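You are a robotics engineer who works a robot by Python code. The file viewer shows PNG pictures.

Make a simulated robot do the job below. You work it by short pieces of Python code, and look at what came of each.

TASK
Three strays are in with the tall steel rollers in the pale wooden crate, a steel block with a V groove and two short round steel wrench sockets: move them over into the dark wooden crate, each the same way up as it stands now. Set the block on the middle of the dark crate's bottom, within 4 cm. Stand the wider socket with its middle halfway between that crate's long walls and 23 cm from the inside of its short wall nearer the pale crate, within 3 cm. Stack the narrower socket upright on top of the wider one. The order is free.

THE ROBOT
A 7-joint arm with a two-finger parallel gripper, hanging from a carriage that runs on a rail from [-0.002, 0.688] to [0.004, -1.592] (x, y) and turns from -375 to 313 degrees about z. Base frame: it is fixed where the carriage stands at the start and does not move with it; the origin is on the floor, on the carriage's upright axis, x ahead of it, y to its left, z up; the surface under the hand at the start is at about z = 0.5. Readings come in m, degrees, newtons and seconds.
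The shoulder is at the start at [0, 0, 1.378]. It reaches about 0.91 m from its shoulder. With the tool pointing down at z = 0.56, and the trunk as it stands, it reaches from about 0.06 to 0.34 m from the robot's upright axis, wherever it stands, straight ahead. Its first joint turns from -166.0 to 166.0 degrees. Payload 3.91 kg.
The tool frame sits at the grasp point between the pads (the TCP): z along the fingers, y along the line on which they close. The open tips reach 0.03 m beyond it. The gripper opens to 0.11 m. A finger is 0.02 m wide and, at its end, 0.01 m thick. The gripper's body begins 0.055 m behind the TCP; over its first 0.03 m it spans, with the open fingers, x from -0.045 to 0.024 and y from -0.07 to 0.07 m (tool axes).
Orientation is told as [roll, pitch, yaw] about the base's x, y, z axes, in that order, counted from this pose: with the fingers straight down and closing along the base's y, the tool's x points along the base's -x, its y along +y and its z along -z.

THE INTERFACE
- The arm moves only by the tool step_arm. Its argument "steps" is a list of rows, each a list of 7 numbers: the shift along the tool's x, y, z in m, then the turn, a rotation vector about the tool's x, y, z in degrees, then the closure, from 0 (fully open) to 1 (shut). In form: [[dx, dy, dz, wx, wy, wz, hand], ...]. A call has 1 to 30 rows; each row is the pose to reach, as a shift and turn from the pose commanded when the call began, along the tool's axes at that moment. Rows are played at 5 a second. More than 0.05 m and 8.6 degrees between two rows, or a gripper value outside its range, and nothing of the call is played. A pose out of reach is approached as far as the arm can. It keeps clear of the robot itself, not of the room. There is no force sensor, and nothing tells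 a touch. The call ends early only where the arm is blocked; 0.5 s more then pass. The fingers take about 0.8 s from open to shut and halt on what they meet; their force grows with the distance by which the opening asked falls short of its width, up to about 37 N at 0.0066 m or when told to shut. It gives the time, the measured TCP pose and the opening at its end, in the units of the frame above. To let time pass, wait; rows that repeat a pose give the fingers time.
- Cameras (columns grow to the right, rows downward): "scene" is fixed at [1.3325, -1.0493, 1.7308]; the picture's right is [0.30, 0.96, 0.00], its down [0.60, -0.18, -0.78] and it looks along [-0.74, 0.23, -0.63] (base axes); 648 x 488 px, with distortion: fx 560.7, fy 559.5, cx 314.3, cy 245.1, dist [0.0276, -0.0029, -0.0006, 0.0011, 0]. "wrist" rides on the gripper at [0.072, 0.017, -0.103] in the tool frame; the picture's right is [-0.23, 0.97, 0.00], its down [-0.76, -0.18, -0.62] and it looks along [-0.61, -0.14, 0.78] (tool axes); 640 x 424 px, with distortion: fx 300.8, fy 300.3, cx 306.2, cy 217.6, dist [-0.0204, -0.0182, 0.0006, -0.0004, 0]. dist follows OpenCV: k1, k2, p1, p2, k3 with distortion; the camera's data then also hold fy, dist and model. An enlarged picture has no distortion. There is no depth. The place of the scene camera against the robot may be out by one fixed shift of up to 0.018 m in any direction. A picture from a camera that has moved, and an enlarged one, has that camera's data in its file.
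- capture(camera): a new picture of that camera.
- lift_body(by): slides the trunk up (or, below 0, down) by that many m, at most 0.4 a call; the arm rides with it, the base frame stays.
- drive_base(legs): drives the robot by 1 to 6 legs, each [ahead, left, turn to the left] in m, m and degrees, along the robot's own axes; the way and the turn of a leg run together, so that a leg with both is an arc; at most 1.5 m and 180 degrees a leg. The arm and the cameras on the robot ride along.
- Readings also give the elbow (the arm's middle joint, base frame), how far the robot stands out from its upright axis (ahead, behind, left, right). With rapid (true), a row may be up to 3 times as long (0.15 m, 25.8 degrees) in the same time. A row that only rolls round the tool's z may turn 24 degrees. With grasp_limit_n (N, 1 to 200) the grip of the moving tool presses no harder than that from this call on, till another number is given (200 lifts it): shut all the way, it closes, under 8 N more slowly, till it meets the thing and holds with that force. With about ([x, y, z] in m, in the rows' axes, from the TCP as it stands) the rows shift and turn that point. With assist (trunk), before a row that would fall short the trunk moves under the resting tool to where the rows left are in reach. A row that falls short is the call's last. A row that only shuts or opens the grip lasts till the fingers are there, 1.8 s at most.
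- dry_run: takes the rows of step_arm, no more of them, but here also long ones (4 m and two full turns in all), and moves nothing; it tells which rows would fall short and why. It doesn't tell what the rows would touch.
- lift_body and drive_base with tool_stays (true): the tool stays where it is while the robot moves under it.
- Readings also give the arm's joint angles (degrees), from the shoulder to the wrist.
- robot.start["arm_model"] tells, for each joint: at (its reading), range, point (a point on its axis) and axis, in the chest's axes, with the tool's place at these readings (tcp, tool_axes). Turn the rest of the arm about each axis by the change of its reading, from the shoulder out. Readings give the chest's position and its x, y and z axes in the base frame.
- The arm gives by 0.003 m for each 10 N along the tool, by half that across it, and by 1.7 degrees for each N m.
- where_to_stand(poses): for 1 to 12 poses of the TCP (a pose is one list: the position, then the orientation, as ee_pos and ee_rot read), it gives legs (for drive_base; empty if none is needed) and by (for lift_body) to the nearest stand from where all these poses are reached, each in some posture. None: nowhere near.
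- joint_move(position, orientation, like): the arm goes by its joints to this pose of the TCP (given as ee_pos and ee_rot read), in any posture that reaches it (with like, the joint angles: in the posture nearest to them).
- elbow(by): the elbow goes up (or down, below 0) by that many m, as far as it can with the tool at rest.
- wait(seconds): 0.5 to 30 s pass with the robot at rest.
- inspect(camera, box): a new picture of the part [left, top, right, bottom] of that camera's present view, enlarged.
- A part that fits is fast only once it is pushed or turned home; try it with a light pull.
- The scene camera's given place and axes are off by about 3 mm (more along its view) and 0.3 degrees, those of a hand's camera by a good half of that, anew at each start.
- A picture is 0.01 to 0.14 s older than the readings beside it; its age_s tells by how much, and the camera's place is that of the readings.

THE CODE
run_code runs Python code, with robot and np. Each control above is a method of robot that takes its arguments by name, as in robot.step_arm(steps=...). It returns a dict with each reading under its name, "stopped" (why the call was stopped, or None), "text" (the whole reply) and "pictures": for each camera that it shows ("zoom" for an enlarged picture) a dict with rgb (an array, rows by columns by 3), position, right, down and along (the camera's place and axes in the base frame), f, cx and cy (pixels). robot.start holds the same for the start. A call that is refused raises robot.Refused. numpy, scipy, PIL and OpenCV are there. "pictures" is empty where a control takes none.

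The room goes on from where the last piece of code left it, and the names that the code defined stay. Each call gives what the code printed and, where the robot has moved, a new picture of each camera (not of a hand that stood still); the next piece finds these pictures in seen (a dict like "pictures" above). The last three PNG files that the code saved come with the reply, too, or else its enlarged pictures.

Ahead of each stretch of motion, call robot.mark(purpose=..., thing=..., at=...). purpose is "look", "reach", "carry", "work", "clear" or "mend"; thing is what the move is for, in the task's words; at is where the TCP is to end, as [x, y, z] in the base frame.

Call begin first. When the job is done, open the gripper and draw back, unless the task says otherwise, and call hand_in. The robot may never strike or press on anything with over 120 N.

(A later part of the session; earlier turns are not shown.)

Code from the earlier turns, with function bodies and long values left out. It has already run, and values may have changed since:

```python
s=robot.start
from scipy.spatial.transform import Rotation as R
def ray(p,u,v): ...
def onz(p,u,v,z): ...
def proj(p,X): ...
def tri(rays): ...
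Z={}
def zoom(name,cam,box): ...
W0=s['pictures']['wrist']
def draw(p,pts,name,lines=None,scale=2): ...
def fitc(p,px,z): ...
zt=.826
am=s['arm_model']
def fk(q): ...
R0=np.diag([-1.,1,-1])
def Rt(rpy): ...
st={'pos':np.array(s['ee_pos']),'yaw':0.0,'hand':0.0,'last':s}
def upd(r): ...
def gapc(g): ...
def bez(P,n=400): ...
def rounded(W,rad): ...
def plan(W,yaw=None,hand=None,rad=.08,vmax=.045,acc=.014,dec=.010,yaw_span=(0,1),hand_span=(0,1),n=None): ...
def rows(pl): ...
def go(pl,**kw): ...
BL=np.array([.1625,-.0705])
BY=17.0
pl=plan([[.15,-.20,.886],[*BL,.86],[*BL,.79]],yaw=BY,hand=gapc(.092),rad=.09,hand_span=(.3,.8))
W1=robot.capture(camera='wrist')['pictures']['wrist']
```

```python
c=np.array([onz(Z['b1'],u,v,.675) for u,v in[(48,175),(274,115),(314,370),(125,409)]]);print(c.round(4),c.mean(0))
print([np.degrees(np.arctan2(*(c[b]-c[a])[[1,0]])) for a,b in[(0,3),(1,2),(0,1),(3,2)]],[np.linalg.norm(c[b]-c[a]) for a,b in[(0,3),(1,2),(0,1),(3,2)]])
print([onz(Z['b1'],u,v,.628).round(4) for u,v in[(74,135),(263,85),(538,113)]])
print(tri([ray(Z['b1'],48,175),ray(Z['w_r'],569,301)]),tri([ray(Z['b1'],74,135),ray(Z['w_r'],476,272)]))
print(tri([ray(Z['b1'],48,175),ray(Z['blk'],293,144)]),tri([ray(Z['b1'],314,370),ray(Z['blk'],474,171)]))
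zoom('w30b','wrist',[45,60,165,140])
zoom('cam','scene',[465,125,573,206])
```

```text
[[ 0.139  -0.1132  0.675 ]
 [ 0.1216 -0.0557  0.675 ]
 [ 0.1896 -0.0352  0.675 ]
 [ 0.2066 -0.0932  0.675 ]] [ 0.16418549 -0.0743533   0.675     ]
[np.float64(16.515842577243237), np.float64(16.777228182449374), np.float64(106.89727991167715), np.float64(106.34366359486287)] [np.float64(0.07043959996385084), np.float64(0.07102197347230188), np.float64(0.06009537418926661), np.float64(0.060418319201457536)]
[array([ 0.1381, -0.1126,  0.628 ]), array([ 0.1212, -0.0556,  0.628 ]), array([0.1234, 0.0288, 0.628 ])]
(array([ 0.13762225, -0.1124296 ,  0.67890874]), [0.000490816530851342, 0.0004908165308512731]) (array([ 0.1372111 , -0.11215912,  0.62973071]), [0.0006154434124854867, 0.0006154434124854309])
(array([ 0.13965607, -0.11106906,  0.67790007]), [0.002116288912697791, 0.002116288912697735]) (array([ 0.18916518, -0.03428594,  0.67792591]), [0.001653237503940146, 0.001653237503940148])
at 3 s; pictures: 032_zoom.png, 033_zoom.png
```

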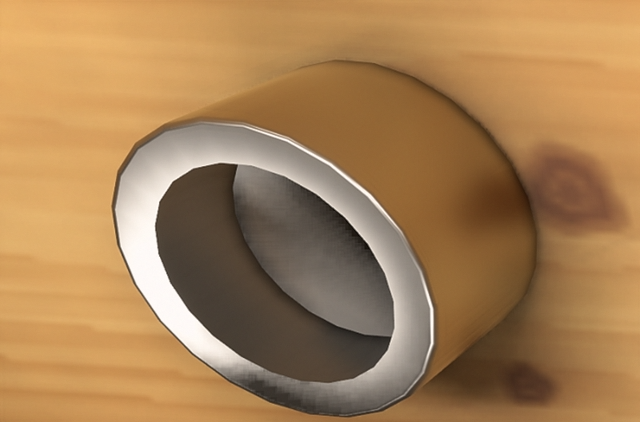

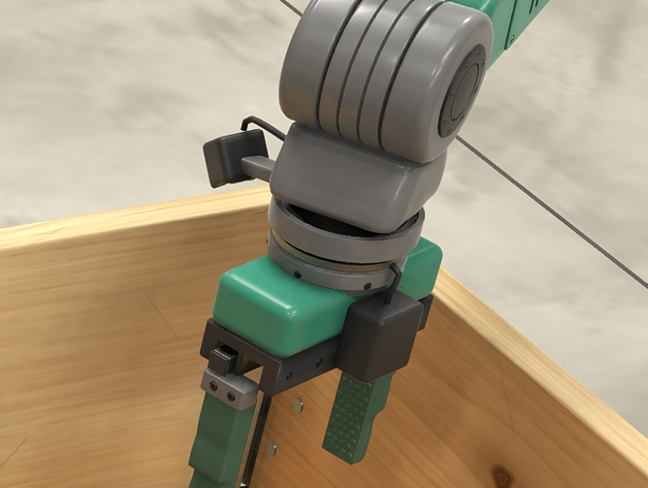

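```python
cp=np.array(W1['position']);print(cp, proj(Z['cam'],cp))
Rm=Rt(st['last']['ee_rot']);T=st['pos']
SH=np.array([0.0,0,0])
o=lambda x,y,z:T+Rm@np.array([x,y,z])
L=[[o(.072,.017,-.103),o(.10,.017,-.13)],[o(0,0,0),o(0,0,-.205)]]
for xx in(.072,.09,.11):
    L.append([o(xx,-.02,-.103),o(xx,.04,-.103),o(xx,.04,-.14),o(xx,-.02,-.14),o(xx,-.02,-.103)])
draw(Z['cam'],[cp,o(-.045,-.018,-.055),o(-.045,.018,-.055),o(-.024,-.06,-.055),o(-.01,.046,.03)],'g.png',L)
for z in(.664,.666,.668):
  print(z,fitc(Z['w30b'],[(113,208),(200,120),(437,320),(338,416),(137,142),(293,140),(408,243),(410,392),(160,324),(245,390)],z)[:2],fitc(Z['w30b'],[(156,226),(222,163),(394,305),(335,382),(312,190),(205,328)],z)[:2],fitc(Z['w30'],[(232,303),(474,208),(398,155),(300,359),(250,343),(455,170)],z)[:2])
print('base',fitc(Z['w30b'],[(340,60),(537,245),(450,95),(505,160),(395,68),(528,295)],.628))
for z in (.64,.645,.65):print('bore floor',z,fitc(Z['w30b'],[(233,190),(245,243),(285,292),(335,325),(388,337)],z)[:2])
```

```text
[ 0.0876 -0.0757  0.8929] [[232.64605812 172.74074429]]
0.664 (array([ 0.1752, -0.2342]), np.float64(0.0461)) (array([ 0.1753, -0.2343]), np.float64(0.0342)) (array([ 0.1743, -0.2293]), np.float64(0.0456))
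0.666 (array([ 0.1744, -0.2328]), np.float64(0.0457)) (array([ 0.1745, -0.2329]), np.float64(0.0339)) (array([ 0.1731, -0.2307]), np.float64(0.0453))
0.668 (array([ 0.1737, -0.2315]), np.float64(0.0453)) (array([ 0.1738, -0.2315]), np.float64(0.0336)) (array([ 0.1718, -0.2321]), np.float64(0.0451))
base (array([ 0.1748, -0.2335]), np.float64(0.0469), array([-0.0003, -0.0001,  0.0006, -0.0005,  0.0001,  0.0002]))
bore floor 0.64 (array([ 0.1767, -0.2368]), np.float64(0.0347))
bore floor 0.645 (array([ 0.1749, -0.2336]), np.float64(0.034))
bore floor 0.65 (array([ 0.1731, -0.2304]), np.float64(0.0333))
at 3 s; pictures: g.png
```

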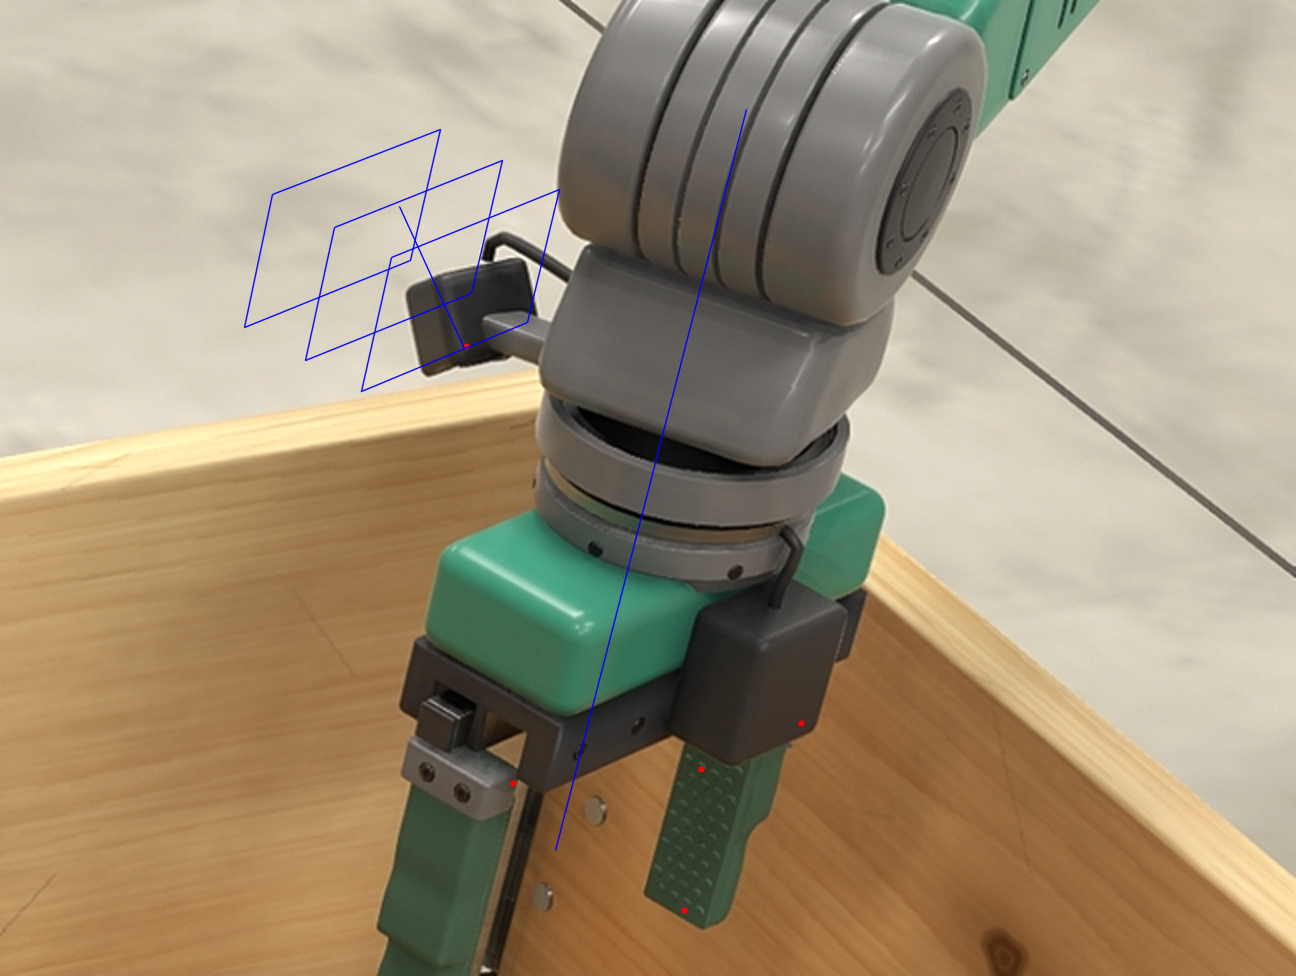

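```python
G=np.array([.1632,-.0732,.667])
robot.mark(purpose='reach',thing='steel block with a V groove',at=G.tolist())
pl=plan([G],vmax=.035,dec=.008)
pl.append((pl[-1][0],pl[-1][1],1.0))
r=go(pl)
```

```text
{'stopped': None, 'time_s': 6.0, 'ee_pos': [0.1648, -0.0722, 0.6665], 'ee_rot': [0.2, 0.0, 17.1], 'finger_gap': 0.0597, 'joint angles': [79.7, -32.0, -22.7, 92.9, -13.2, -63.7, -71.3], 'elbow': [-0.014, 0.1586, 1.0617], 'chest position': [-0.0006, -0.0003, 1.3772]}
at 6 s; pictures: scene, wrist
```

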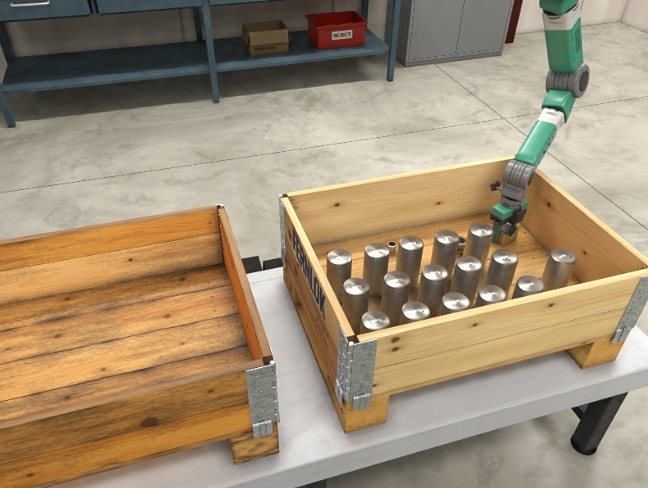

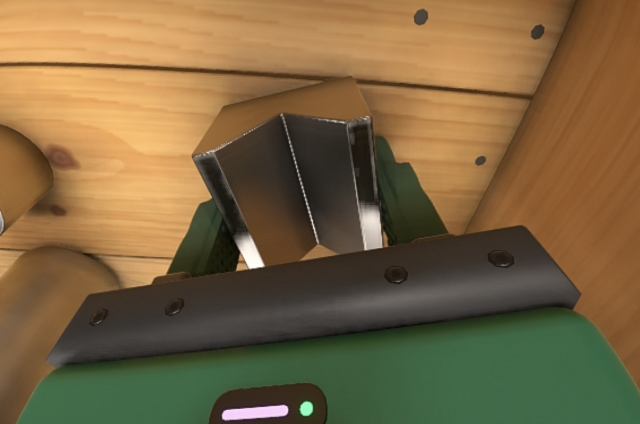

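```python
Wg=robot.capture(camera='wrist')['pictures']['wrist']
st['cmd']=np.array([.1641,-.0723,.6675]);st['pos']=st['cmd'].copy()
def upd(r):
    st['meas']=np.array(r['ee_pos']);st['last']=r
    print({k:r.get(k) for k in('stopped','time_s','ee_pos','ee_rot','finger_gap','joint angles','elbow','chest position','robot x, y, heading')})
    return r
def go(pl,**kw):
    r=robot.step_arm(steps=rows(pl),**kw);st['yaw']=float(pl[-1][1]);st['hand']=float(pl[-1][2]);st['pos']=np.array(pl[-1][0]);upd(r)
    print('meas-cmd',(st['meas']-st['pos']).round(4));return r
def drive(dy):
    c0=np.array(st['last']['chest position']);r=robot.drive_base(legs=[[0,float(dy),0]]);upd(r)
    st['pos']=st['pos']+np.array(r['chest position'])-c0;print('meas-cmd',(st['meas']-st['pos']).round(4));return r
pl=plan([[.1641,-.0723,.915],[.298,-.22,.915]],yaw=0,rad=.09,acc=.010,vmax=.042,yaw_span=(.4,1))
for p,y,h in pl:print(p.round(3),round(y,1),round(h,2))
d=robot.dry_run(steps=rows(pl));print(d['text'])
if 'every row is in reach' in d['text']:
    robot.mark(purpose='carry',thing='steel block with a V groove',at=[.30,-1.307,.667])
    r=go(pl)
```

```text
[ 0.164 -0.072  0.677] 17.0 1.0
[ 0.164 -0.072  0.696] 17.0 1.0
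[ 0.164 -0.072  0.725] 17.0 1.0
[ 0.164 -0.072  0.763] 17.0 1.0
[ 0.164 -0.072  0.803] 17.0 1.0
[ 0.165 -0.073  0.843] 16.9 1.0
[ 0.173 -0.082  0.881] 15.7 1.0
[ 0.193 -0.105  0.907] 13.6 1.0
[ 0.22  -0.134  0.915] 10.9 1.0
[ 0.247 -0.163  0.915] 7.9 1.0
[ 0.269 -0.188  0.915] 5.0 1.0
[ 0.285 -0.206  0.915] 2.4 1.0
[ 0.295 -0.216  0.915] 0.7 1.0
[ 0.298 -0.22   0.915] 0.0 1.0
every row is in reach
{'stopped': None, 'time_s': 9.5, 'ee_pos': [0.2969, -0.2194, 0.9135], 'ee_rot': [0.2, -0.3, 0.1], 'finger_gap': 0.0597, 'joint angles': [95.8, -0.1, -59.1, 112.6, 0.2, -112.4, -36.8], 'elbow': [0.0303, -0.0235, 1.0197], 'chest position': [-0.001, -0.0, 1.377], 'robot x, y, heading': [0.001, 0.0016, 0.0]}
meas-cmd [-0.0011  0.0006 -0.0015]
at 9 s; pictures: scene, wrist
```

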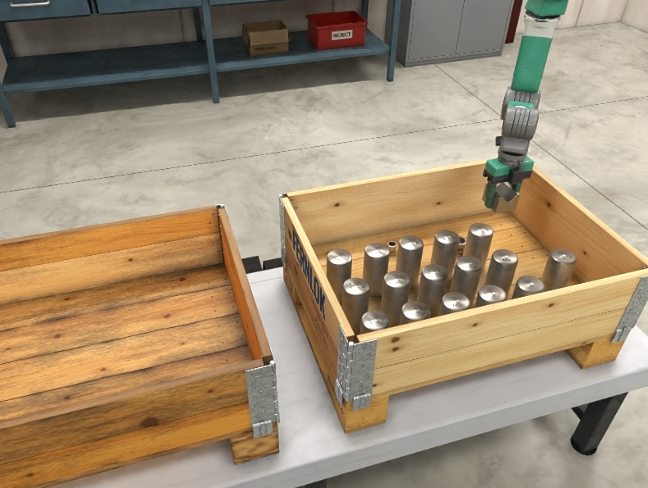

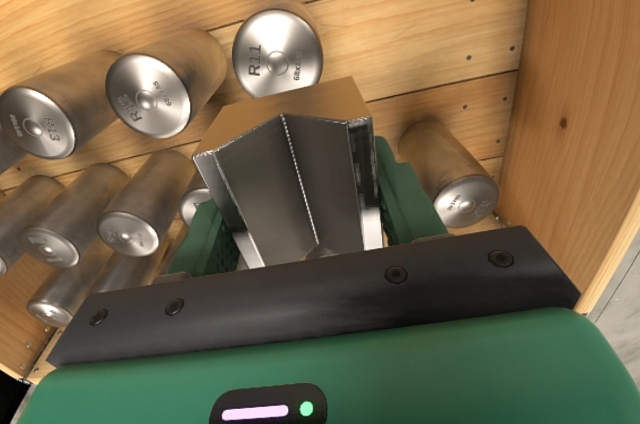

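```python
W2=robot.capture(camera='wrist')['pictures']['wrist']
print('R11',onz(W2,277,63,.776),'R12',onz(W2,147,99,.776),'R13',onz(W2,32,128,.776))
robot.mark(purpose='carry',thing='steel block with a V groove',at=[.30,-1.307,.667])
r=drive(-1.087)
W3=robot.capture(camera='wrist')['pictures']['wrist']
```

```text
R11 [ 0.26636102 -0.23493157  0.776     ] R12 [ 0.26723428 -0.34239369  0.776     ] R13 [ 0.26348131 -0.45351802  0.776     ]
{'stopped': None, 'time_s': 15.1, 'ee_pos': [0.2996, -1.3016, 0.9141], 'ee_rot': [0.3, -0.3, 0.1], 'finger_gap': 0.0597, 'joint angles': [95.8, 0.0, -59.1, 112.6, 0.3, -112.5, -36.6], 'elbow': [0.0356, -1.1063, 1.0226], 'chest position': [0.0036, -1.0833, 1.3773], 'robot x, y, heading': [0.0033, -1.0833, -0.0]}
meas-cmd [-0.003   0.0017 -0.0012]
at 15 s; pictures: scene, wrist
```

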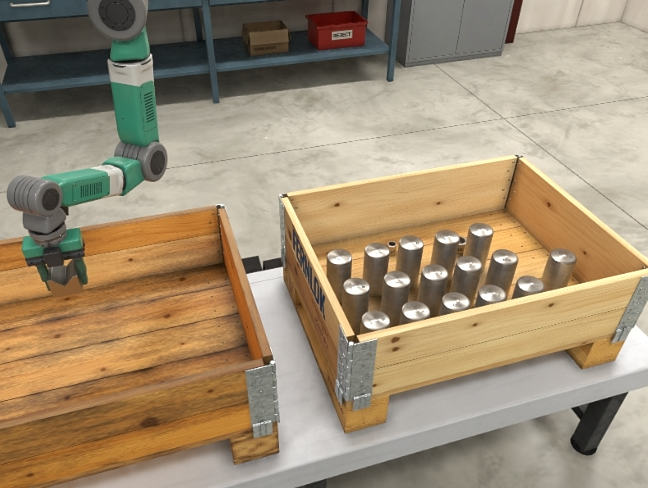

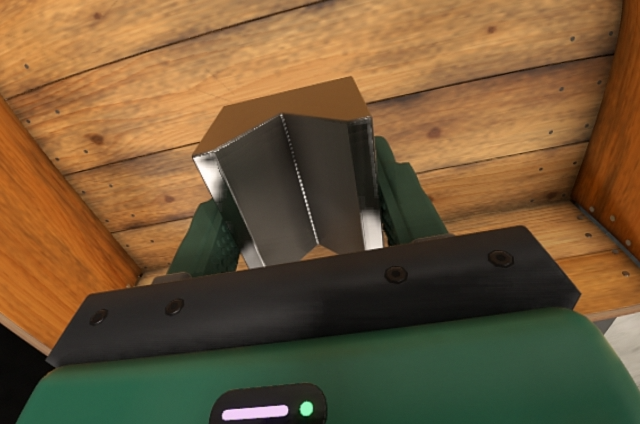

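```python
zoom('dl','wrist',[0,90,300,330])
zoom('dr','wrist',[400,20,640,260])
for k in('dl','dr'):print(Z[k]['rgb'].shape)
print([onz(W3,u,v,.628).round(4) for u,v in[(5,98),(65,175),(141,273),(613,55),(590,141),(571,200),(480,216)]])
```

```text
(422, 640, 3)
(422, 640, 3)
[array([ 0.2448, -1.6958,  0.628 ]), array([ 0.367 , -1.6945,  0.628 ]), array([ 0.5936, -1.7047,  0.628 ]), array([ 0.3677, -0.9322,  0.628 ]), array([ 0.4871, -0.9294,  0.628 ]), array([ 0.5944, -0.9264,  0.628 ]), array([ 0.5947, -1.0732,  0.628 ])]
at 15 s; pictures: 044_zoom.png, 045_zoom.png
```

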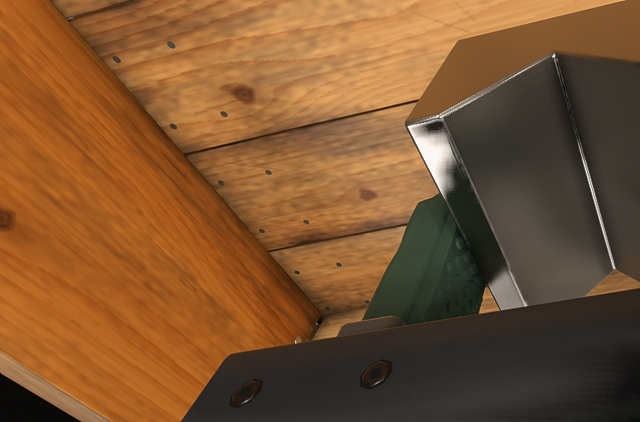

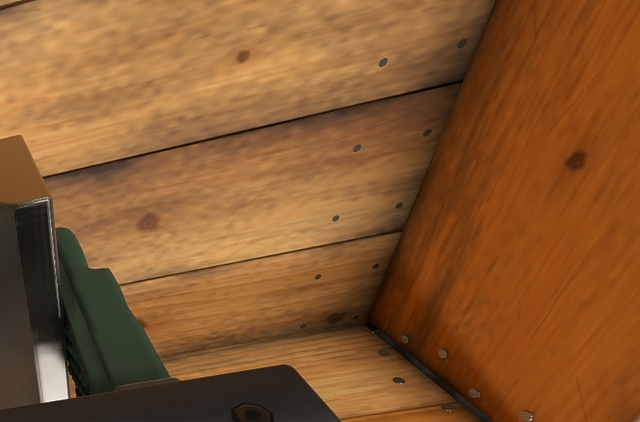

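```python
from scipy.optimize import least_squares
Z['W0']=W0;Z['W1']=W1;Z['W2']=W2;Z['W3']=W3;Z['Wg']=Wg
def is_scene(p): return abs(p['position'][0]-1.3325)<1e-3
OBS={
 'dn1':[('dc2',136,136),('dr',383,62)],'dn2':[('dc2',251,111),('dr',462,44)],'dn3':[('dc2',161,241),('dr',357,148)],'dn4':[('dc2',279,213),('dr',427,132)],
 'dk1':[('dc3',436,285),('dr',243,56)],
 'pn1':[('blk',558,349),('w_r2',541,47),('W1',335.5,204),('W2',466,105)],
 'pn2':[('blk',642,330),('w_r2',624,33),('W1',381,206),('W2',506,101)],
 'pn3':[('blk',491,279),('b1',297,384),('W2',467,57)],
 'pn4':[('blk',446,132),('b1',322,216)],
 'pn5':[('blk',508,196),('b1',473,227),('Wg',480,160)],
 'pn6':[('blk',574,261),('b1',429,391),('W2',512,48)],
 'pn7':[('blk',308,87),('W1',365,4),('Wg',421,17)],
 'pn8':[('blk',387,72),('b1',532,7),('Wg',537,32)],
 'R11':[('blk',250,173),('w_r2',378,243),('W2',277,63)],
 'R12':[('blk',48,215),('W2',147,99)],
 'R13':[('s19',428,191),('W2',32,128)],
 'R16':[('pc4',145,152),('w_r2',537,370),('W2',467,205)],
 'b1':[('blk',293,144),('w_r',569,301),('b1',48,175)],
 'b2':[('blk',474,171),('b1',314,370)],
 'b3':[('w_r',476,272),('b1',74,135)],
 's19':[('s19',312.5,203),('w19',306,233)],
}
del OBS['pn4']
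for k,o in OBS.items():
    X,e=tri([ray(Z[a],u,v) for a,u,v in o]);print(k,X.round(4),np.round(e,4))
```

```text
dn1 [ 0.3394 -0.9906  0.6296] [0.0024 0.0024]
dn2 [ 0.3401 -0.9404  0.6298] [0.0021 0.0021]
dn3 [ 0.3995 -0.9908  0.6298] [0.0024 0.0024]
dn4 [ 0.3991 -0.9407  0.6295] [0.0023 0.0023]
dk1 [ 0.3126 -1.0898  0.63  ] [0.0025 0.0025]
pn1 [ 0.3079 -0.0376  0.64  ] [0.0159 0.0348 0.0325 0.0749]
pn2 [0.3084 0.0103 0.6418] [0.0155 0.0362 0.0349 0.0788]
pn3 [ 0.2628 -0.0465  0.6526] [0.0176 0.0532 0.063 ]
pn5 [0.1581 0.0205 0.6262] [0.0016 0.0014 0.0006]
pn6 [0.2623 0.0011 0.6545] [0.0163 0.0541 0.0635]
pn7 [ 0.0908 -0.0488  0.6679] [0.0163 0.0111 0.0053]
pn8 [ 0.0924 -0.0088  0.6715] [0.0108 0.0115 0.0022]
R11 [ 0.2667 -0.2321  0.7774] [0.0028 0.0011 0.0028]
R12 [ 0.2684 -0.3378  0.7798] [0.0029 0.0029]
R13 [ 0.2645 -0.445   0.7814] [0.0029 0.0029]
R16 [ 0.4342 -0.0844  0.776 ] [0.0013 0.0011 0.001 ]
b1 [ 0.1389 -0.1107  0.6774] [0.0023 0.001  0.0021]
b2 [ 0.1892 -0.0343  0.6779] [0.0017 0.0017]
b3 [ 0.1372 -0.1122  0.6297] [0.0006 0.0006]
s19 [ 0.1301 -0.4336  0.666 ] [0.0028 0.0028]
at 15 s; pictures: none, as the robot has not moved
```

```python
OBS['pn1']=[('blk',558,349),('w_r2',541,47)];OBS['pn2']=[('blk',642,330),('w_r2',624,33)]
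OBS['pn3']=[('blk',491,279),('b1',297,384)];OBS['pn6']=[('blk',574,261),('b1',429,391)]
OBS['pn7']=[('W1',365,4),('Wg',421,17),('b1',354,-3)][:2];OBS['pn8']=[('b1',532,7),('Wg',537,32)]
OBS['pn9']=[('W2',466,105),('w_r2',503,115),('W1',335.5,204)]
OBS['pn10']=[('W2',506,101),('w_r2',578,102),('W1',381,206)]
for k in list(OBS):
    X,e=tri([ray(Z[a],u,v) for a,u,v in OBS[k]])
    if k.startswith('pn'):print(k,X.round(4),np.round(e,4))
    if max(e)>.005: del OBS[k]
CAL=np.zeros(12)
def corr(p,c=None):
    c=CAL if c is None else c
    q=dict(p);A=np.stack([p['right'],p['down'],p['along']],1).astype(float)
    k=c[:6] if is_scene(p) else c[6:]
    A2=A@R.from_rotvec(k[3:]).as_matrix()
    q['position']=np.array(p['position'])+A@k[:3];q['right'],q['down'],q['along']=A2.T
    return q
T0=np.array([0.0442,-0.4685,0.8857])
KNOWN=[('grip',T0+[.01,-.0551,-.03],204,445),('grip',T0+[.01,.0551,-.03],419,409),('grip',T0+[-.01,.0551,-.03],403,389),
       ('W0',T0+[-.01,.0551,-.03],417,128),('W0',T0+[.01,.0551,-.03],417,166),('W0',T0+[-.01,-.0551,-.03],195,175.5),('W0',T0+[.01,-.0551,-.03],210.5,204.5)]
def BA(verbose=True):
    keys=list(OBS);X0=np.array([tri([ray(Z[a],u,v) for a,u,v in OBS[k]])[0] for k in keys])
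    poses=sorted({tuple(np.round(Z[a]['position'],4)) for k in keys for a,_,_ in OBS[k] if not is_scene(Z[a])})
    def res(x):
        c=x[:12];dp=x[12:12+6*len(poses)].reshape(-1,6);X=x[12+6*len(poses):].reshape(-1,3);out=[]
        out+=list(c/np.r_[[.008]*3,[.004]*3,[.0015]*3,[.003]*3]);out+=list((dp/np.r_[[.0006]*3,[.0015]*3]).ravel())
        cache={}
        def cam(a):
            if a not in cache:
                p=Z[a];cc=c.copy()
                if not is_scene(p):cc[6:]+=dp[poses.index(tuple(np.round(p['position'],4)))]
                cache[a]=corr(p,cc)
            return cache[a]
        def e(a,P,u,v,sg=1):
            p=Z[a];base=560 if is_scene(p) else 300
            return list((proj(cam(a),P)[0]-[u,v])/(sg*max(1.0,.4*p['f']/base)))
        for k,P in zip(keys,X):
            for a,u,v in OBS[k]:out+=e(a,P,u,v)
        for a,P,u,v in KNOWN:out+=e(a,P,u,v,1.5)
        return np.array(out)
    sol=least_squares(res,np.r_[np.zeros(12+6*len(poses)),X0.ravel()],x_scale=.002,loss='soft_l1',f_scale=2)
    X=sol.x[12+6*len(poses):].reshape(-1,3)
    if verbose:
        print('cost',sol.cost,len(sol.fun));print(sol.x[:12].round(4));print(sol.x[12:12+6*len(poses)].reshape(-1,6).round(4))
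        for k,P in zip(keys,X):print(k,P.round(4))
    return sol.x[:12],dict(zip(keys,X))
CAL,PT=BA()
```

```text
pn1 [ 0.2773 -0.0279  0.6267] [0.0008 0.0008]
pn2 [0.2773 0.0216 0.6272] [0.0006 0.0006]
pn3 [ 0.2187 -0.0305  0.6281] [0.0018 0.0018]
pn5 [0.1581 0.0205 0.6262] [0.0016 0.0014 0.0006]
pn6 [0.2184 0.0201 0.6277] [0.0015 0.0015]
pn7 [ 0.0965 -0.0327  0.6322] [0.0004 0.0004]
pn8 [0.0968 0.0174 0.6305] [0.0006 0.0006]
pn9 [ 0.3648 -0.0129  0.5881] [0.0434 0.0192 0.0484]
pn10 [0.3759 0.0534 0.5744] [0.045  0.0219 0.0496]
cost 6.411029318569905 144
[-0.0054  0.0001 -0.0064  0.0017  0.     -0.0004  0.0009  0.0003 -0.0002
  0.0005  0.0017  0.0004]
[[ 0.0001  0.0004  0.     -0.001   0.0002  0.0001]
 [-0.     -0.0001 -0.0002  0.0004  0.0002 -0.0003]
 [-0.0001  0.0004  0.0003 -0.0004 -0.0002  0.0002]
 [ 0.0002 -0.0007 -0.0001  0.001   0.      0.0001]
 [ 0.      0.     -0.0001  0.0001  0.0002 -0.    ]]
dn1 [ 0.3389 -0.9949  0.6348]
dn2 [ 0.3395 -0.9449  0.6349]
dn3 [ 0.3984 -0.9946  0.6345]
dn4 [ 0.398  -0.9448  0.634 ]
dk1 [ 0.3123 -1.0933  0.6358]
pn1 [ 0.2754 -0.0303  0.6306]
pn2 [0.2755 0.0191 0.6312]
pn3 [ 0.2161 -0.031   0.6305]
pn5 [0.1564 0.0191 0.63  ]
pn6 [0.2159 0.0192 0.6305]
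pn7 [ 0.0965 -0.0315  0.6322]
pn8 [0.0968 0.0187 0.6308]
R11 [ 0.2648 -0.2322  0.7795]
R12 [ 0.2661 -0.3383  0.7799]
R13 [ 0.2623 -0.4463  0.7809]
R16 [ 0.4316 -0.0851  0.7779]
b1 [ 0.1375 -0.1112  0.6802]
b2 [ 0.1866 -0.0349  0.6807]
b3 [ 0.1372 -0.1109  0.6312]
s19 [ 0.1285 -0.4349  0.6693]
at 15 s; pictures: none, as the robot has not moved
```

```python
zf=.633
C=lambda k:corr(Z[k])
print('wrist far',[onz(C('dl'),u,v,zf).round(4) for u,v in[(52,0),(186,153),(268,250),(323,312)]])
print('wrist near',[onz(C('dr'),u,v,zf).round(4) for u,v in[(496,0),(463,82),(402,232),(367,323),(200,349)]])
print('scene floor',[onz(C(k),u,v,zf).round(4) for k,u,v in[('dc1',386,436),('dc1',130,486),('dc3',0,190),('dc2',246,0),('dc2',314,243)]])
print('scene top',[onz(C(k),u,v,zf+.197).round(4) for k,u,v in[('dc1',344,113),('dc3',0,48),('dc2',376,230),('dc3',0,466)]])
print('pale top',[onz(C(k),u,v,zf+.197).round(4) for k,u,v in[('pc2',240,89),('pc1',226,163),('pc3',303,211),('pc4',648,228)]])
print(st['pos'],st['meas'])
```

```text
wrist far [array([ 0.2338, -1.6903,  0.633 ]), array([ 0.3651, -1.6884,  0.633 ]), array([ 0.4826, -1.6896,  0.633 ]), array([ 0.581 , -1.6877,  0.633 ])]
wrist near [array([ 0.3176, -0.9324,  0.633 ]), array([ 0.3665, -0.9322,  0.633 ]), array([ 0.4858, -0.9323,  0.633 ]), array([ 0.5875, -0.9304,  0.633 ]), array([ 0.5839, -1.0938,  0.633 ])]
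scene floor [array([ 0.0222, -0.9345,  0.633 ]), array([ 0.0227, -1.0623,  0.633 ]), array([ 0.0161, -1.5582,  0.633 ]), array([ 0.2721, -0.9336,  0.633 ]), array([ 0.4171, -0.9339,  0.633 ])]
scene top [array([ 0.0205, -0.9342,  0.83  ]), array([ 0.0183, -1.4946,  0.83  ]), array([ 0.5821, -0.9342,  0.83  ]), array([ 0.5796, -1.4317,  0.83  ])]
pale top [array([0.0219, 0.0278, 0.83  ]), array([ 0.0216, -0.7304,  0.83  ]), array([ 0.5787, -0.7294,  0.83  ]), array([0.5817, 0.0279, 0.83  ])]
[ 0.3026 -1.3033  0.9153] [ 0.2996 -1.3016  0.9141]
at 15 s; pictures: none, as the robot has not moved
```

```python
st['pos']=np.array([.301,-1.3028,.9153])
robot.mark(purpose='carry',thing='steel block with a V groove',at=[.302,-1.311,.667])
pl=plan([[.302,-1.311,.80],[.302,-1.311,.6675]],rad=.1,vmax=.04,acc=.012,dec=.005)
print([round(p[2],4) for p,_,_ in pl])
r=go(pl)
Wp=robot.capture(camera='wrist')['pictures']['wrist']
zoom('bp','scene',[30,300,138,381])
```

```text
[np.float64(0.9044), np.float64(0.8826), np.float64(0.8498), np.float64(0.8134), np.float64(0.7792), np.float64(0.7496), np.float64(0.7245), np.float64(0.704), np.float64(0.688), np.float64(0.6766), np.float64(0.6698), np.float64(0.6675)]
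{'stopped': None, 'time_s': 17.8, 'ee_pos': [0.3025, -1.3098, 0.6671], 'ee_rot': [0.2, -0.3, 0.1], 'finger_gap': 0.0597, 'joint angles': [89.7, 8.4, -62.8, 65.3, 8.2, -69.2, -30.2], 'elbow': [0.0384, -1.1533, 1.0312], 'chest position': [0.0028, -1.0832, 1.3772], 'robot x, y, heading': [0.0033, -1.0835, -0.0]}
meas-cmd [ 0.0005  0.0012 -0.0004]
at 18 s; pictures: scene, wrist, 048_zoom.png
```

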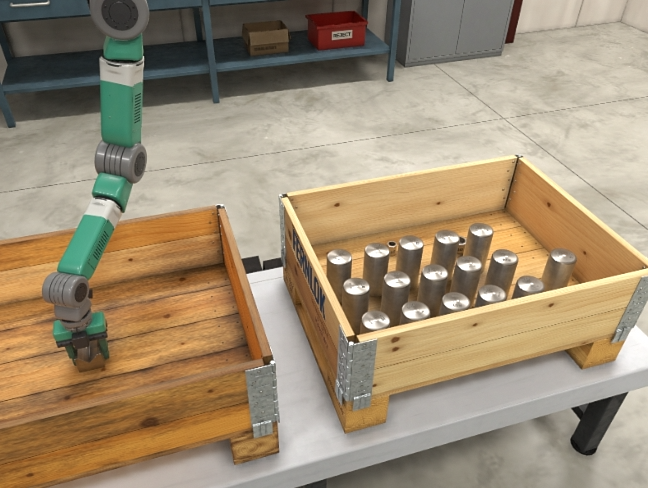

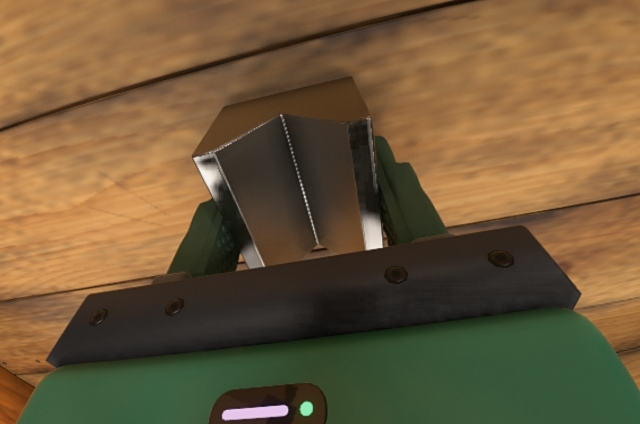

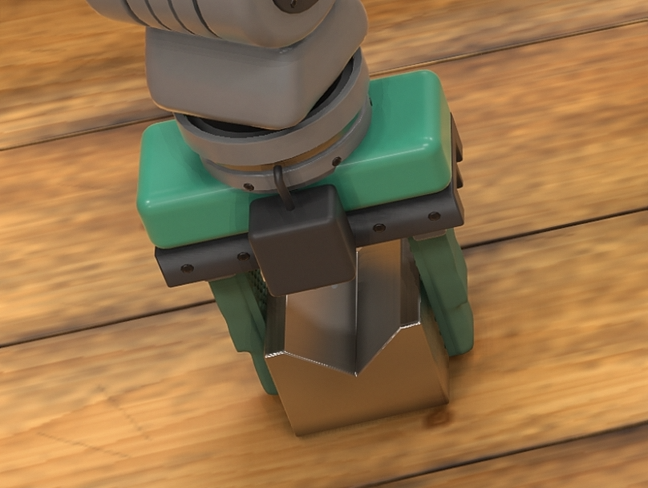

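```python
Z['Wp']=Wp
for z in(.628,.631,.634):
    print(z,'wrist',[onz(C('Wp'),u,v,z)[0].round(4) for u,v in[(100,94),(280,44),(400,15),(20,298),(470,213),(600,198)]],'scene',[onz(C('bp'),u,v,z)[0].round(4) for u,v in[(0,346),(648,210),(430,485),(648,424)]])
for k in('Wp','Wg'):
    print(k,[onz(C(k),u,v,.631).round(4) for u,v in[(224,106),(351,76)]])
```

```text
0.628 wrist [np.float64(0.2473), np.float64(0.2475), np.float64(0.248), np.float64(0.3687), np.float64(0.3591), np.float64(0.3653)] scene [np.float64(0.2386), np.float64(0.2406), np.float64(0.3664), np.float64(0.3607)]
0.631 wrist [np.float64(0.2469), np.float64(0.2471), np.float64(0.2476), np.float64(0.3657), np.float64(0.3563), np.float64(0.3624)] scene [np.float64(0.2416), np.float64(0.2435), np.float64(0.369), np.float64(0.3633)]
0.634 wrist [np.float64(0.2465), np.float64(0.2467), np.float64(0.2472), np.float64(0.3628), np.float64(0.3536), np.float64(0.3596)] scene [np.float64(0.2446), np.float64(0.2465), np.float64(0.3716), np.float64(0.366)]
Wp [array([ 0.2654, -1.3402,  0.631 ]), array([ 0.2658, -1.282 ,  0.631 ])]
Wg [array([ 0.1367, -0.1111,  0.631 ]), array([ 0.12  , -0.0551,  0.631 ])]
at 18 s; pictures: none, as the robot has not moved
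```

```python
robot.mark(purpose='clear',thing='steel block with a V groove',at=[.175,-1.20,.895])
h=gapc(.080)
st['hand']=h
pl=[(st['pos'].copy(),0.0,h)]+plan([[.302,-1.311,.80],[.175,-1.20,.895]],rad=.075,acc=.014,dec=.012)
for p,y,hh in pl:print(p.round(3),round(hh,2))
d=robot.dry_run(steps=rows(pl));print(d['text'])
if 'every row is in reach' in d['text']:
    r=go(pl)
```

```text
[ 0.302 -1.311  0.668] 0.27
[ 0.302 -1.311  0.681] 0.27
[ 0.302 -1.311  0.709] 0.27
[ 0.3   -1.31   0.751] 0.27
[ 0.289 -1.299  0.792] 0.27
[ 0.266 -1.28   0.825] 0.27
[ 0.238 -1.255  0.848] 0.27
[ 0.21  -1.231  0.869] 0.27
[ 0.191 -1.214  0.883] 0.27
[ 0.179 -1.203  0.892] 0.27
[ 0.175 -1.2    0.895] 0.27
every row is in reach
{'stopped': None, 'time_s': 20.6, 'ee_pos': [0.1744, -1.2024, 0.8948], 'ee_rot': [0.2, -0.4, 0.1], 'finger_gap': 0.0799, 'joint angles': [88.0, -37.1, -31.8, 133.2, -18.5, -99.9, -65.1], 'elbow': [0.0167, -0.8952, 1.0754], 'chest position': [0.0031, -1.0834, 1.3767], 'robot x, y, heading': [0.0033, -1.0835, -0.0]}
meas-cmd [-0.0006 -0.0024 -0.0002]
at 21 s; pictures: scene, wrist
```

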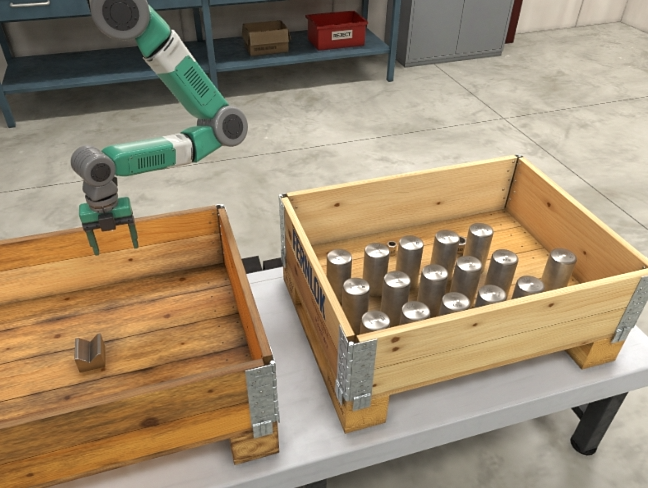

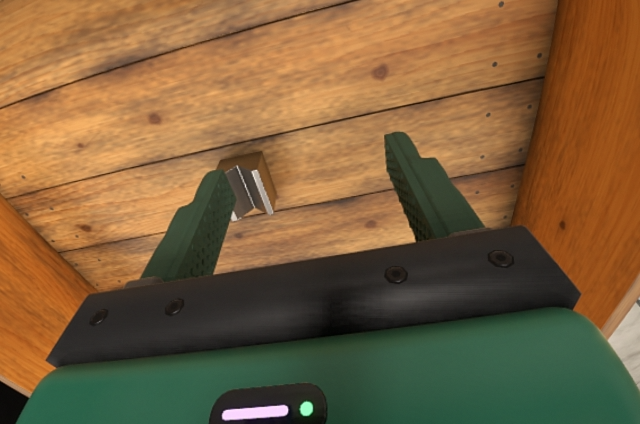

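```python
Z['W4']=robot.capture(camera='wrist')['pictures']['wrist']
robot.mark(purpose='reach',thing='wider socket',at=[.172,-.232,.667])
r=drive(0.972)
Z['W5']=robot.capture(camera='wrist')['pictures']['wrist']
zoom('w30c','wrist',[220,20,340,100])
```

```text
{'stopped': None, 'time_s': 25.7, 'ee_pos': [0.1713, -0.2288, 0.8946], 'ee_rot': [0.2, -0.3, 0.1], 'finger_gap': 0.0799, 'joint angles': [88.0, -37.0, -31.9, 133.1, -18.6, -100.0, -65.0], 'elbow': [0.0141, 0.08, 1.0756], 'chest position': [0.0011, -0.1116, 1.3774], 'robot x, y, heading': [-0.0003, -0.1091, 0.1]}
meas-cmd [-0.0017 -0.0006 -0.0011]
at 26 s; pictures: scene, wrist, 056_zoom.png
```

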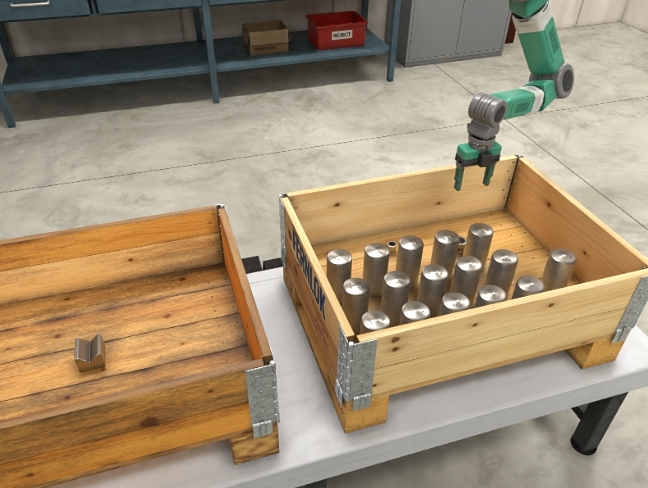

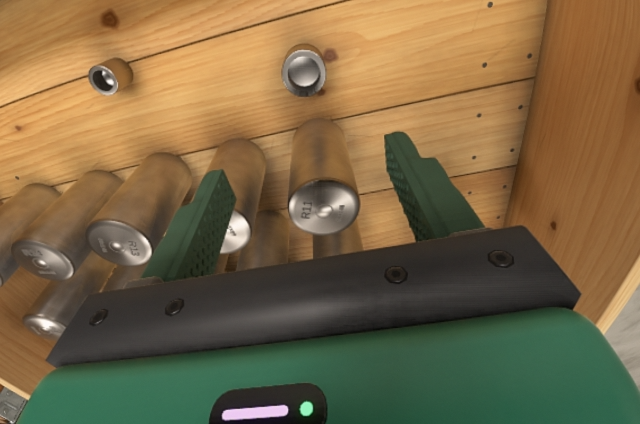

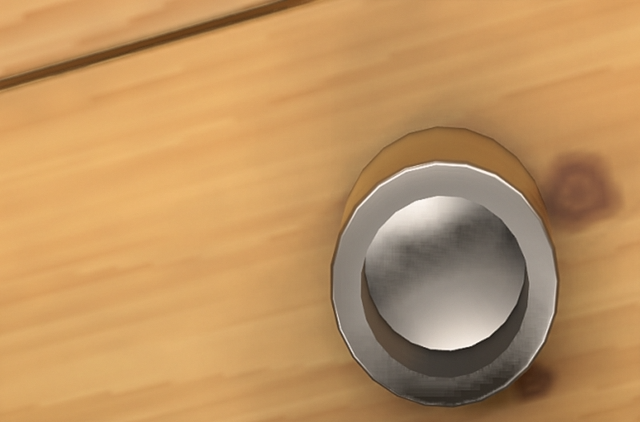

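```python
for z in(.667,.669,.671):
  print(z,fitc(C('w30c'),[(331,285),(559,272),(441,160),(450,407),(365,192),(524,195),(368,377),(525,373)],z)[:2],fitc(C('w30c'),[(361,285),(529,275),(443,195),(448,376)],z)[:2],
   fitc(C('w30b'),[(113,208),(200,120),(437,320),(338,416),(137,142),(293,140),(408,243),(410,392),(160,324),(245,390)],z)[:2],fitc(C('w30'),[(232,303),(474,208),(398,155),(300,359),(250,343),(455,170)],z)[:2])
print('R11',onz(C('W5'),325,210,.779),fitc(C('W5'),[(288,207),(360,203),(322,177),(326,236)],.777)[:2],fitc(C('W5'),[(292,145),(319,118),(347,140),(300,126),(338,125)],.631)[:2])
zoom('w19c','wrist',[55,40,165,113])
```

```text
0.667 (array([ 0.1724, -0.231 ]), np.float64(0.0458)) (array([ 0.1723, -0.2309]), np.float64(0.0335)) (array([ 0.1741, -0.2309]), np.float64(0.0455)) (array([ 0.1729, -0.2294]), np.float64(0.0453))
0.669 (array([ 0.172 , -0.2309]), np.float64(0.0455)) (array([ 0.1718, -0.2308]), np.float64(0.0333)) (array([ 0.1733, -0.2295]), np.float64(0.0451)) (array([ 0.1717, -0.2307]), np.float64(0.045))
0.671 (array([ 0.1715, -0.2308]), np.float64(0.0452)) (array([ 0.1714, -0.2306]), np.float64(0.0331)) (array([ 0.1725, -0.2281]), np.float64(0.0447)) (array([ 0.1704, -0.2321]), np.float64(0.0447))
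R11 [ 0.26357055 -0.2327867   0.779     ] (array([ 0.2635, -0.2336]), np.float64(0.0667)) (array([ 0.2694, -0.2334]), np.float64(0.0719))
at 26 s; pictures: 058_zoom.png
```

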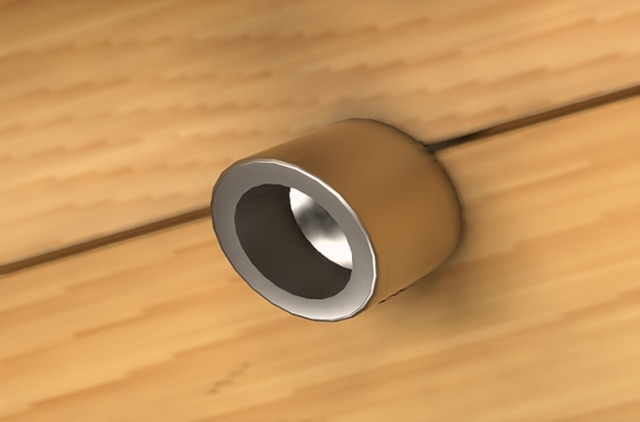

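```python
for z in(.667,.669,.671):
  print(z,fitc(C('w19c'),[(211,210),(258,159),(378,273),(330,321),(320,178),(255,293),(360,220),(224,255)],z)[:2],fitc(C('w19'),[(228,240),(384,222),(310,160),(302,304),(250,186),(362,279),(362,179),(248,284)],z)[:2])
st['pos']=np.array([.1722,-.2277,.895])
G=np.array([.1712,-.2305,.667])
robot.mark(purpose='reach',thing='wider socket',at=G.tolist())
pl=plan([[.1705,-.2305,.80],G],rad=.08,vmax=.036,acc=.012,dec=.006)
pl.append((pl[-1][0],pl[-1][1],1.0))
d=robot.dry_run(steps=rows(pl));print(d['text'])
if 'every row is in reach' in d['text']:
    r=go(pl)
    Z['W6']=robot.capture(camera='wrist')['pictures']['wrist']
    zoom('w30g','wrist',[200,80,440,239])
```

```text
0.667 (array([ 0.1288, -0.4364]), np.float64(0.03)) (array([ 0.1291, -0.4348]), np.float64(0.0299))
0.669 (array([ 0.1286, -0.4351]), np.float64(0.0299)) (array([ 0.1281, -0.4349]), np.float64(0.0297))
0.671 (array([ 0.1284, -0.4337]), np.float64(0.0297)) (array([ 0.1271, -0.435 ]), np.float64(0.0295))
every row is in reach
{'stopped': None, 'time_s': 29.3, 'ee_pos': [0.1723, -0.2326, 0.6666], 'ee_rot': [0.2, -0.3, 0.1], 'finger_gap': 0.0451, 'joint angles': [89.6, -27.4, -26.5, 90.0, -12.7, -65.7, -60.5], 'elbow': [0.0194, 0.0205, 1.0461], 'chest position': [0.0011, -0.1112, 1.3771], 'robot x, y, heading': [-0.0003, -0.1088, 0.1]}
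meas-cmd [ 0.0011 -0.0021 -0.0004]
at 29 s; pictures: scene, wrist, 062_zoom.png
```

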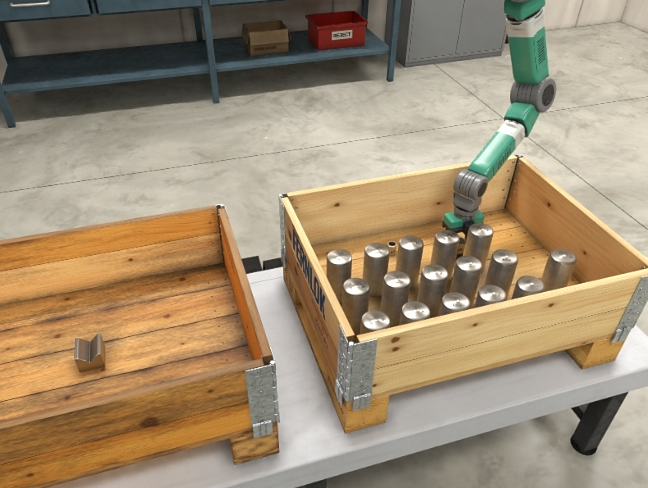

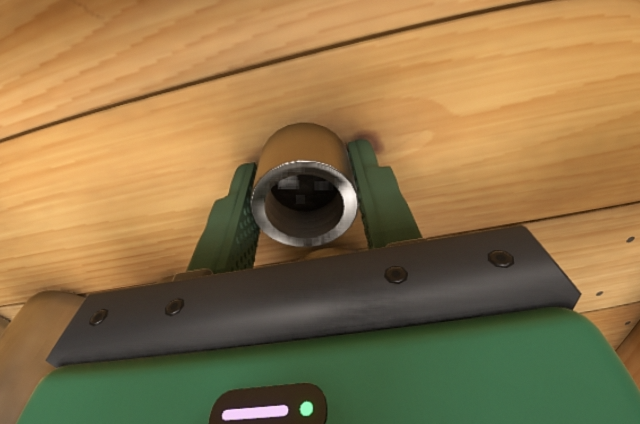

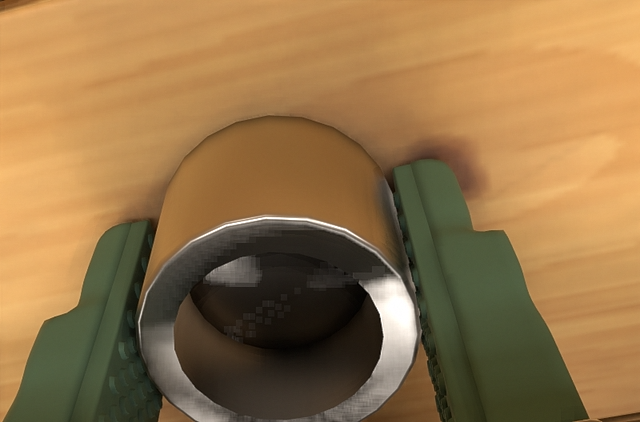

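```python
for z in(.667,.669,.671):
  print(z,fitc(C('w30g'),[(137,335),(419,322),(275,215),(175,252),(380,250),(165,398),(395,395)],z)[:2],fitc(C('w30g'),[(174,335),(383,325),(278,252),(280,421)],z)[:2])
print('base',fitc(C('w30g'),[(275,115),(192,150),(360,148),(225,126),(320,124),(170,183),(383,177)],.631)[:2])
pl=plan([[.1705,-.2305,.905],[.298,-.33,.905]],rad=.07,acc=.011,vmax=.042)
for p,y,hh in pl:print(p.round(3))
d=robot.dry_run(steps=rows(pl));print(d['text'])
if 'every row is in reach' in d['text']:
    robot.mark(purpose='carry',thing='wider socket',at=[.301,-1.163,.667])
    r=go(pl)
```

```text
0.667 (array([ 0.1753, -0.2326]), np.float64(0.0459)) (array([ 0.1756, -0.2326]), np.float64(0.0343))
0.669 (array([ 0.1738, -0.2322]), np.float64(0.045)) (array([ 0.1741, -0.2322]), np.float64(0.0336))
0.671 (array([ 0.1723, -0.2319]), np.float64(0.0441)) (array([ 0.1726, -0.2319]), np.float64(0.0329))
base (array([ 0.1739, -0.2325]), np.float64(0.045))
[ 0.171 -0.23   0.677]
[ 0.171 -0.23   0.698]
[ 0.171 -0.23   0.729]
[ 0.171 -0.23   0.768]
[ 0.171 -0.23   0.808]
[ 0.171 -0.231  0.847]
[ 0.182 -0.239  0.884]
[ 0.208 -0.26   0.903]
[ 0.239 -0.284  0.905]
[ 0.265 -0.304  0.905]
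[ 0.283 -0.318  0.905]
[ 0.294 -0.327  0.905]
[ 0.298 -0.33   0.905]
every row is in reach
{'stopped': None, 'time_s': 32.4, 'ee_pos': [0.2976, -0.3307, 0.904], 'ee_rot': [0.2, -0.3, 0.1], 'finger_gap': 0.0451, 'joint angles': [98.5, -1.1, -61.1, 111.4, -0.8, -110.8, -37.7], 'elbow': [0.0321, -0.1269, 1.0235], 'chest position': [0.001, -0.1112, 1.3777], 'robot x, y, heading': [-0.0003, -0.1088, 0.1]}
meas-cmd [-0.0004 -0.0007 -0.001 ]
at 32 s; pictures: scene, wrist
```

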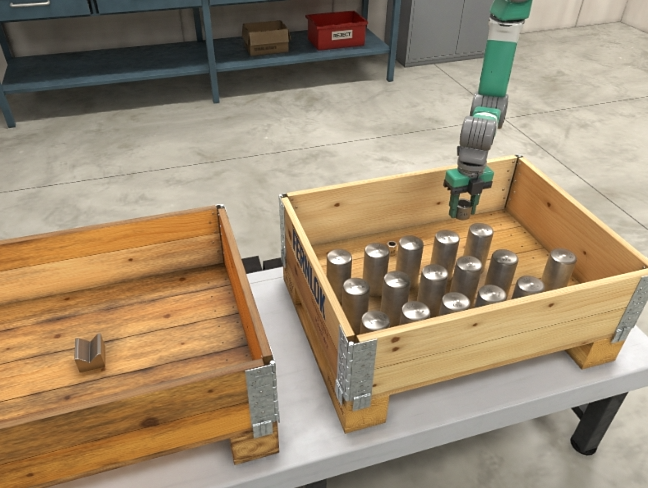

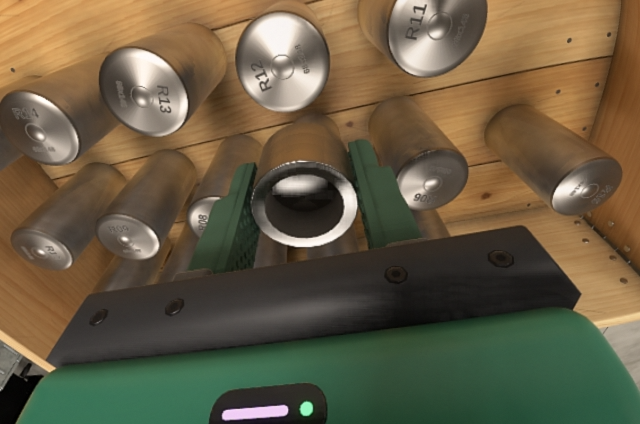

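```python
robot.mark(purpose='carry',thing='wider socket',at=[.300,-1.163,.667])
r=drive(-0.833)
Z['W7']=robot.capture(camera='wrist')['pictures']['wrist']
```

```text
{'stopped': None, 'time_s': 37.0, 'ee_pos': [0.2994, -1.1746, 0.9042], 'ee_rot': [0.2, -0.3, 0.0], 'finger_gap': 0.0451, 'joint angles': [98.5, -1.2, -61.1, 111.3, -0.9, -110.6, -37.8], 'elbow': [0.0355, -0.9706, 1.0233], 'chest position': [0.0024, -0.9538, 1.3785], 'robot x, y, heading': [0.0073, -0.9535, -0.0]}
meas-cmd [ 0.     -0.002  -0.0016]
at 37 s; pictures: scene, wrist
```

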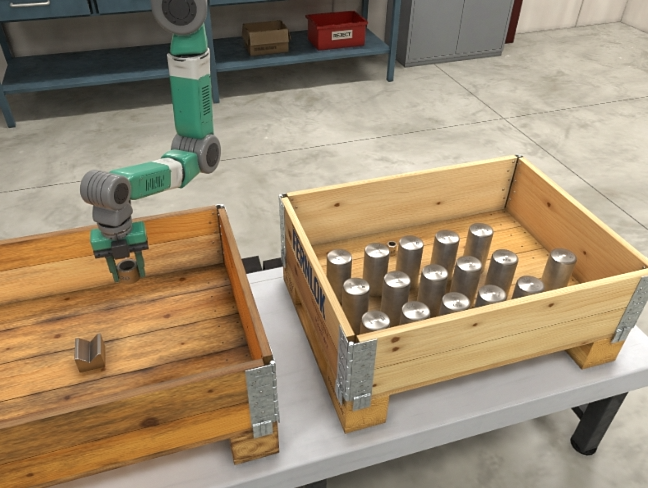

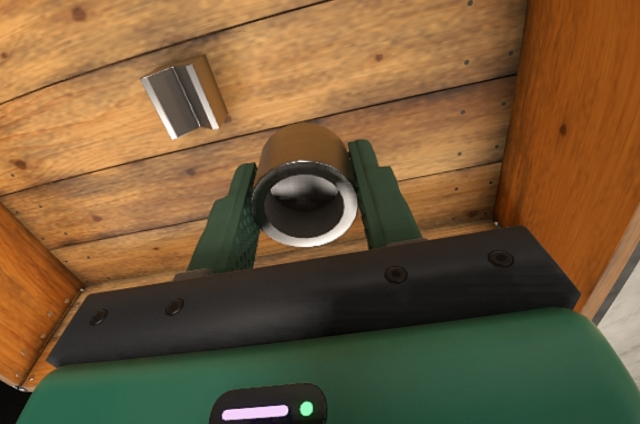

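```python
nw=np.array([onz(C('W7'),u,v,.631) for u,v in[(527,5),(518,73),(503,161),(495,220)]]);print(nw.round(4))
print('far',[onz(C('W7'),u,v,.631).round(4) for u,v in[(0,202),(47,251),(84,287)]])
if abs(nw[:,1].mean()+.933)<.01:
    st['pos']=np.array([.2997,-1.1735,.9052])
    pl=plan([[.2995,-1.163,.80],[.2995,-1.163,.6668]],rad=.1,vmax=.04,acc=.012,dec=.005)
    r=go(pl)
    Z['W8']=robot.capture(camera='wrist')['pictures']['wrist']
    zoom('sp','scene',[95,290,203,371])
```

```text
[[ 0.2922 -0.931   0.631 ]
 [ 0.3634 -0.9303  0.631 ]
 [ 0.4835 -0.9298  0.631 ]
 [ 0.5955 -0.9243  0.631 ]]
far [array([ 0.375, -1.692,  0.631]), array([ 0.4866, -1.6949,  0.631 ]), array([ 0.5901, -1.6963,  0.631 ])]
{'stopped': None, 'time_s': 39.7, 'ee_pos': [0.2995, -1.1634, 0.6655], 'ee_rot': [0.1, -0.2, 0.0], 'finger_gap': 0.0451, 'joint angles': [93.9, 5.2, -65.4, 67.6, 5.2, -69.7, -30.5], 'elbow': [0.0334, -1.0054, 1.0254], 'chest position': [0.0026, -0.9542, 1.3784], 'robot x, y, heading': [0.0073, -0.9538, -0.0]}
meas-cmd [ 0.     -0.0004 -0.0013]
at 40 s; pictures: scene, wrist, 072_zoom.png
```

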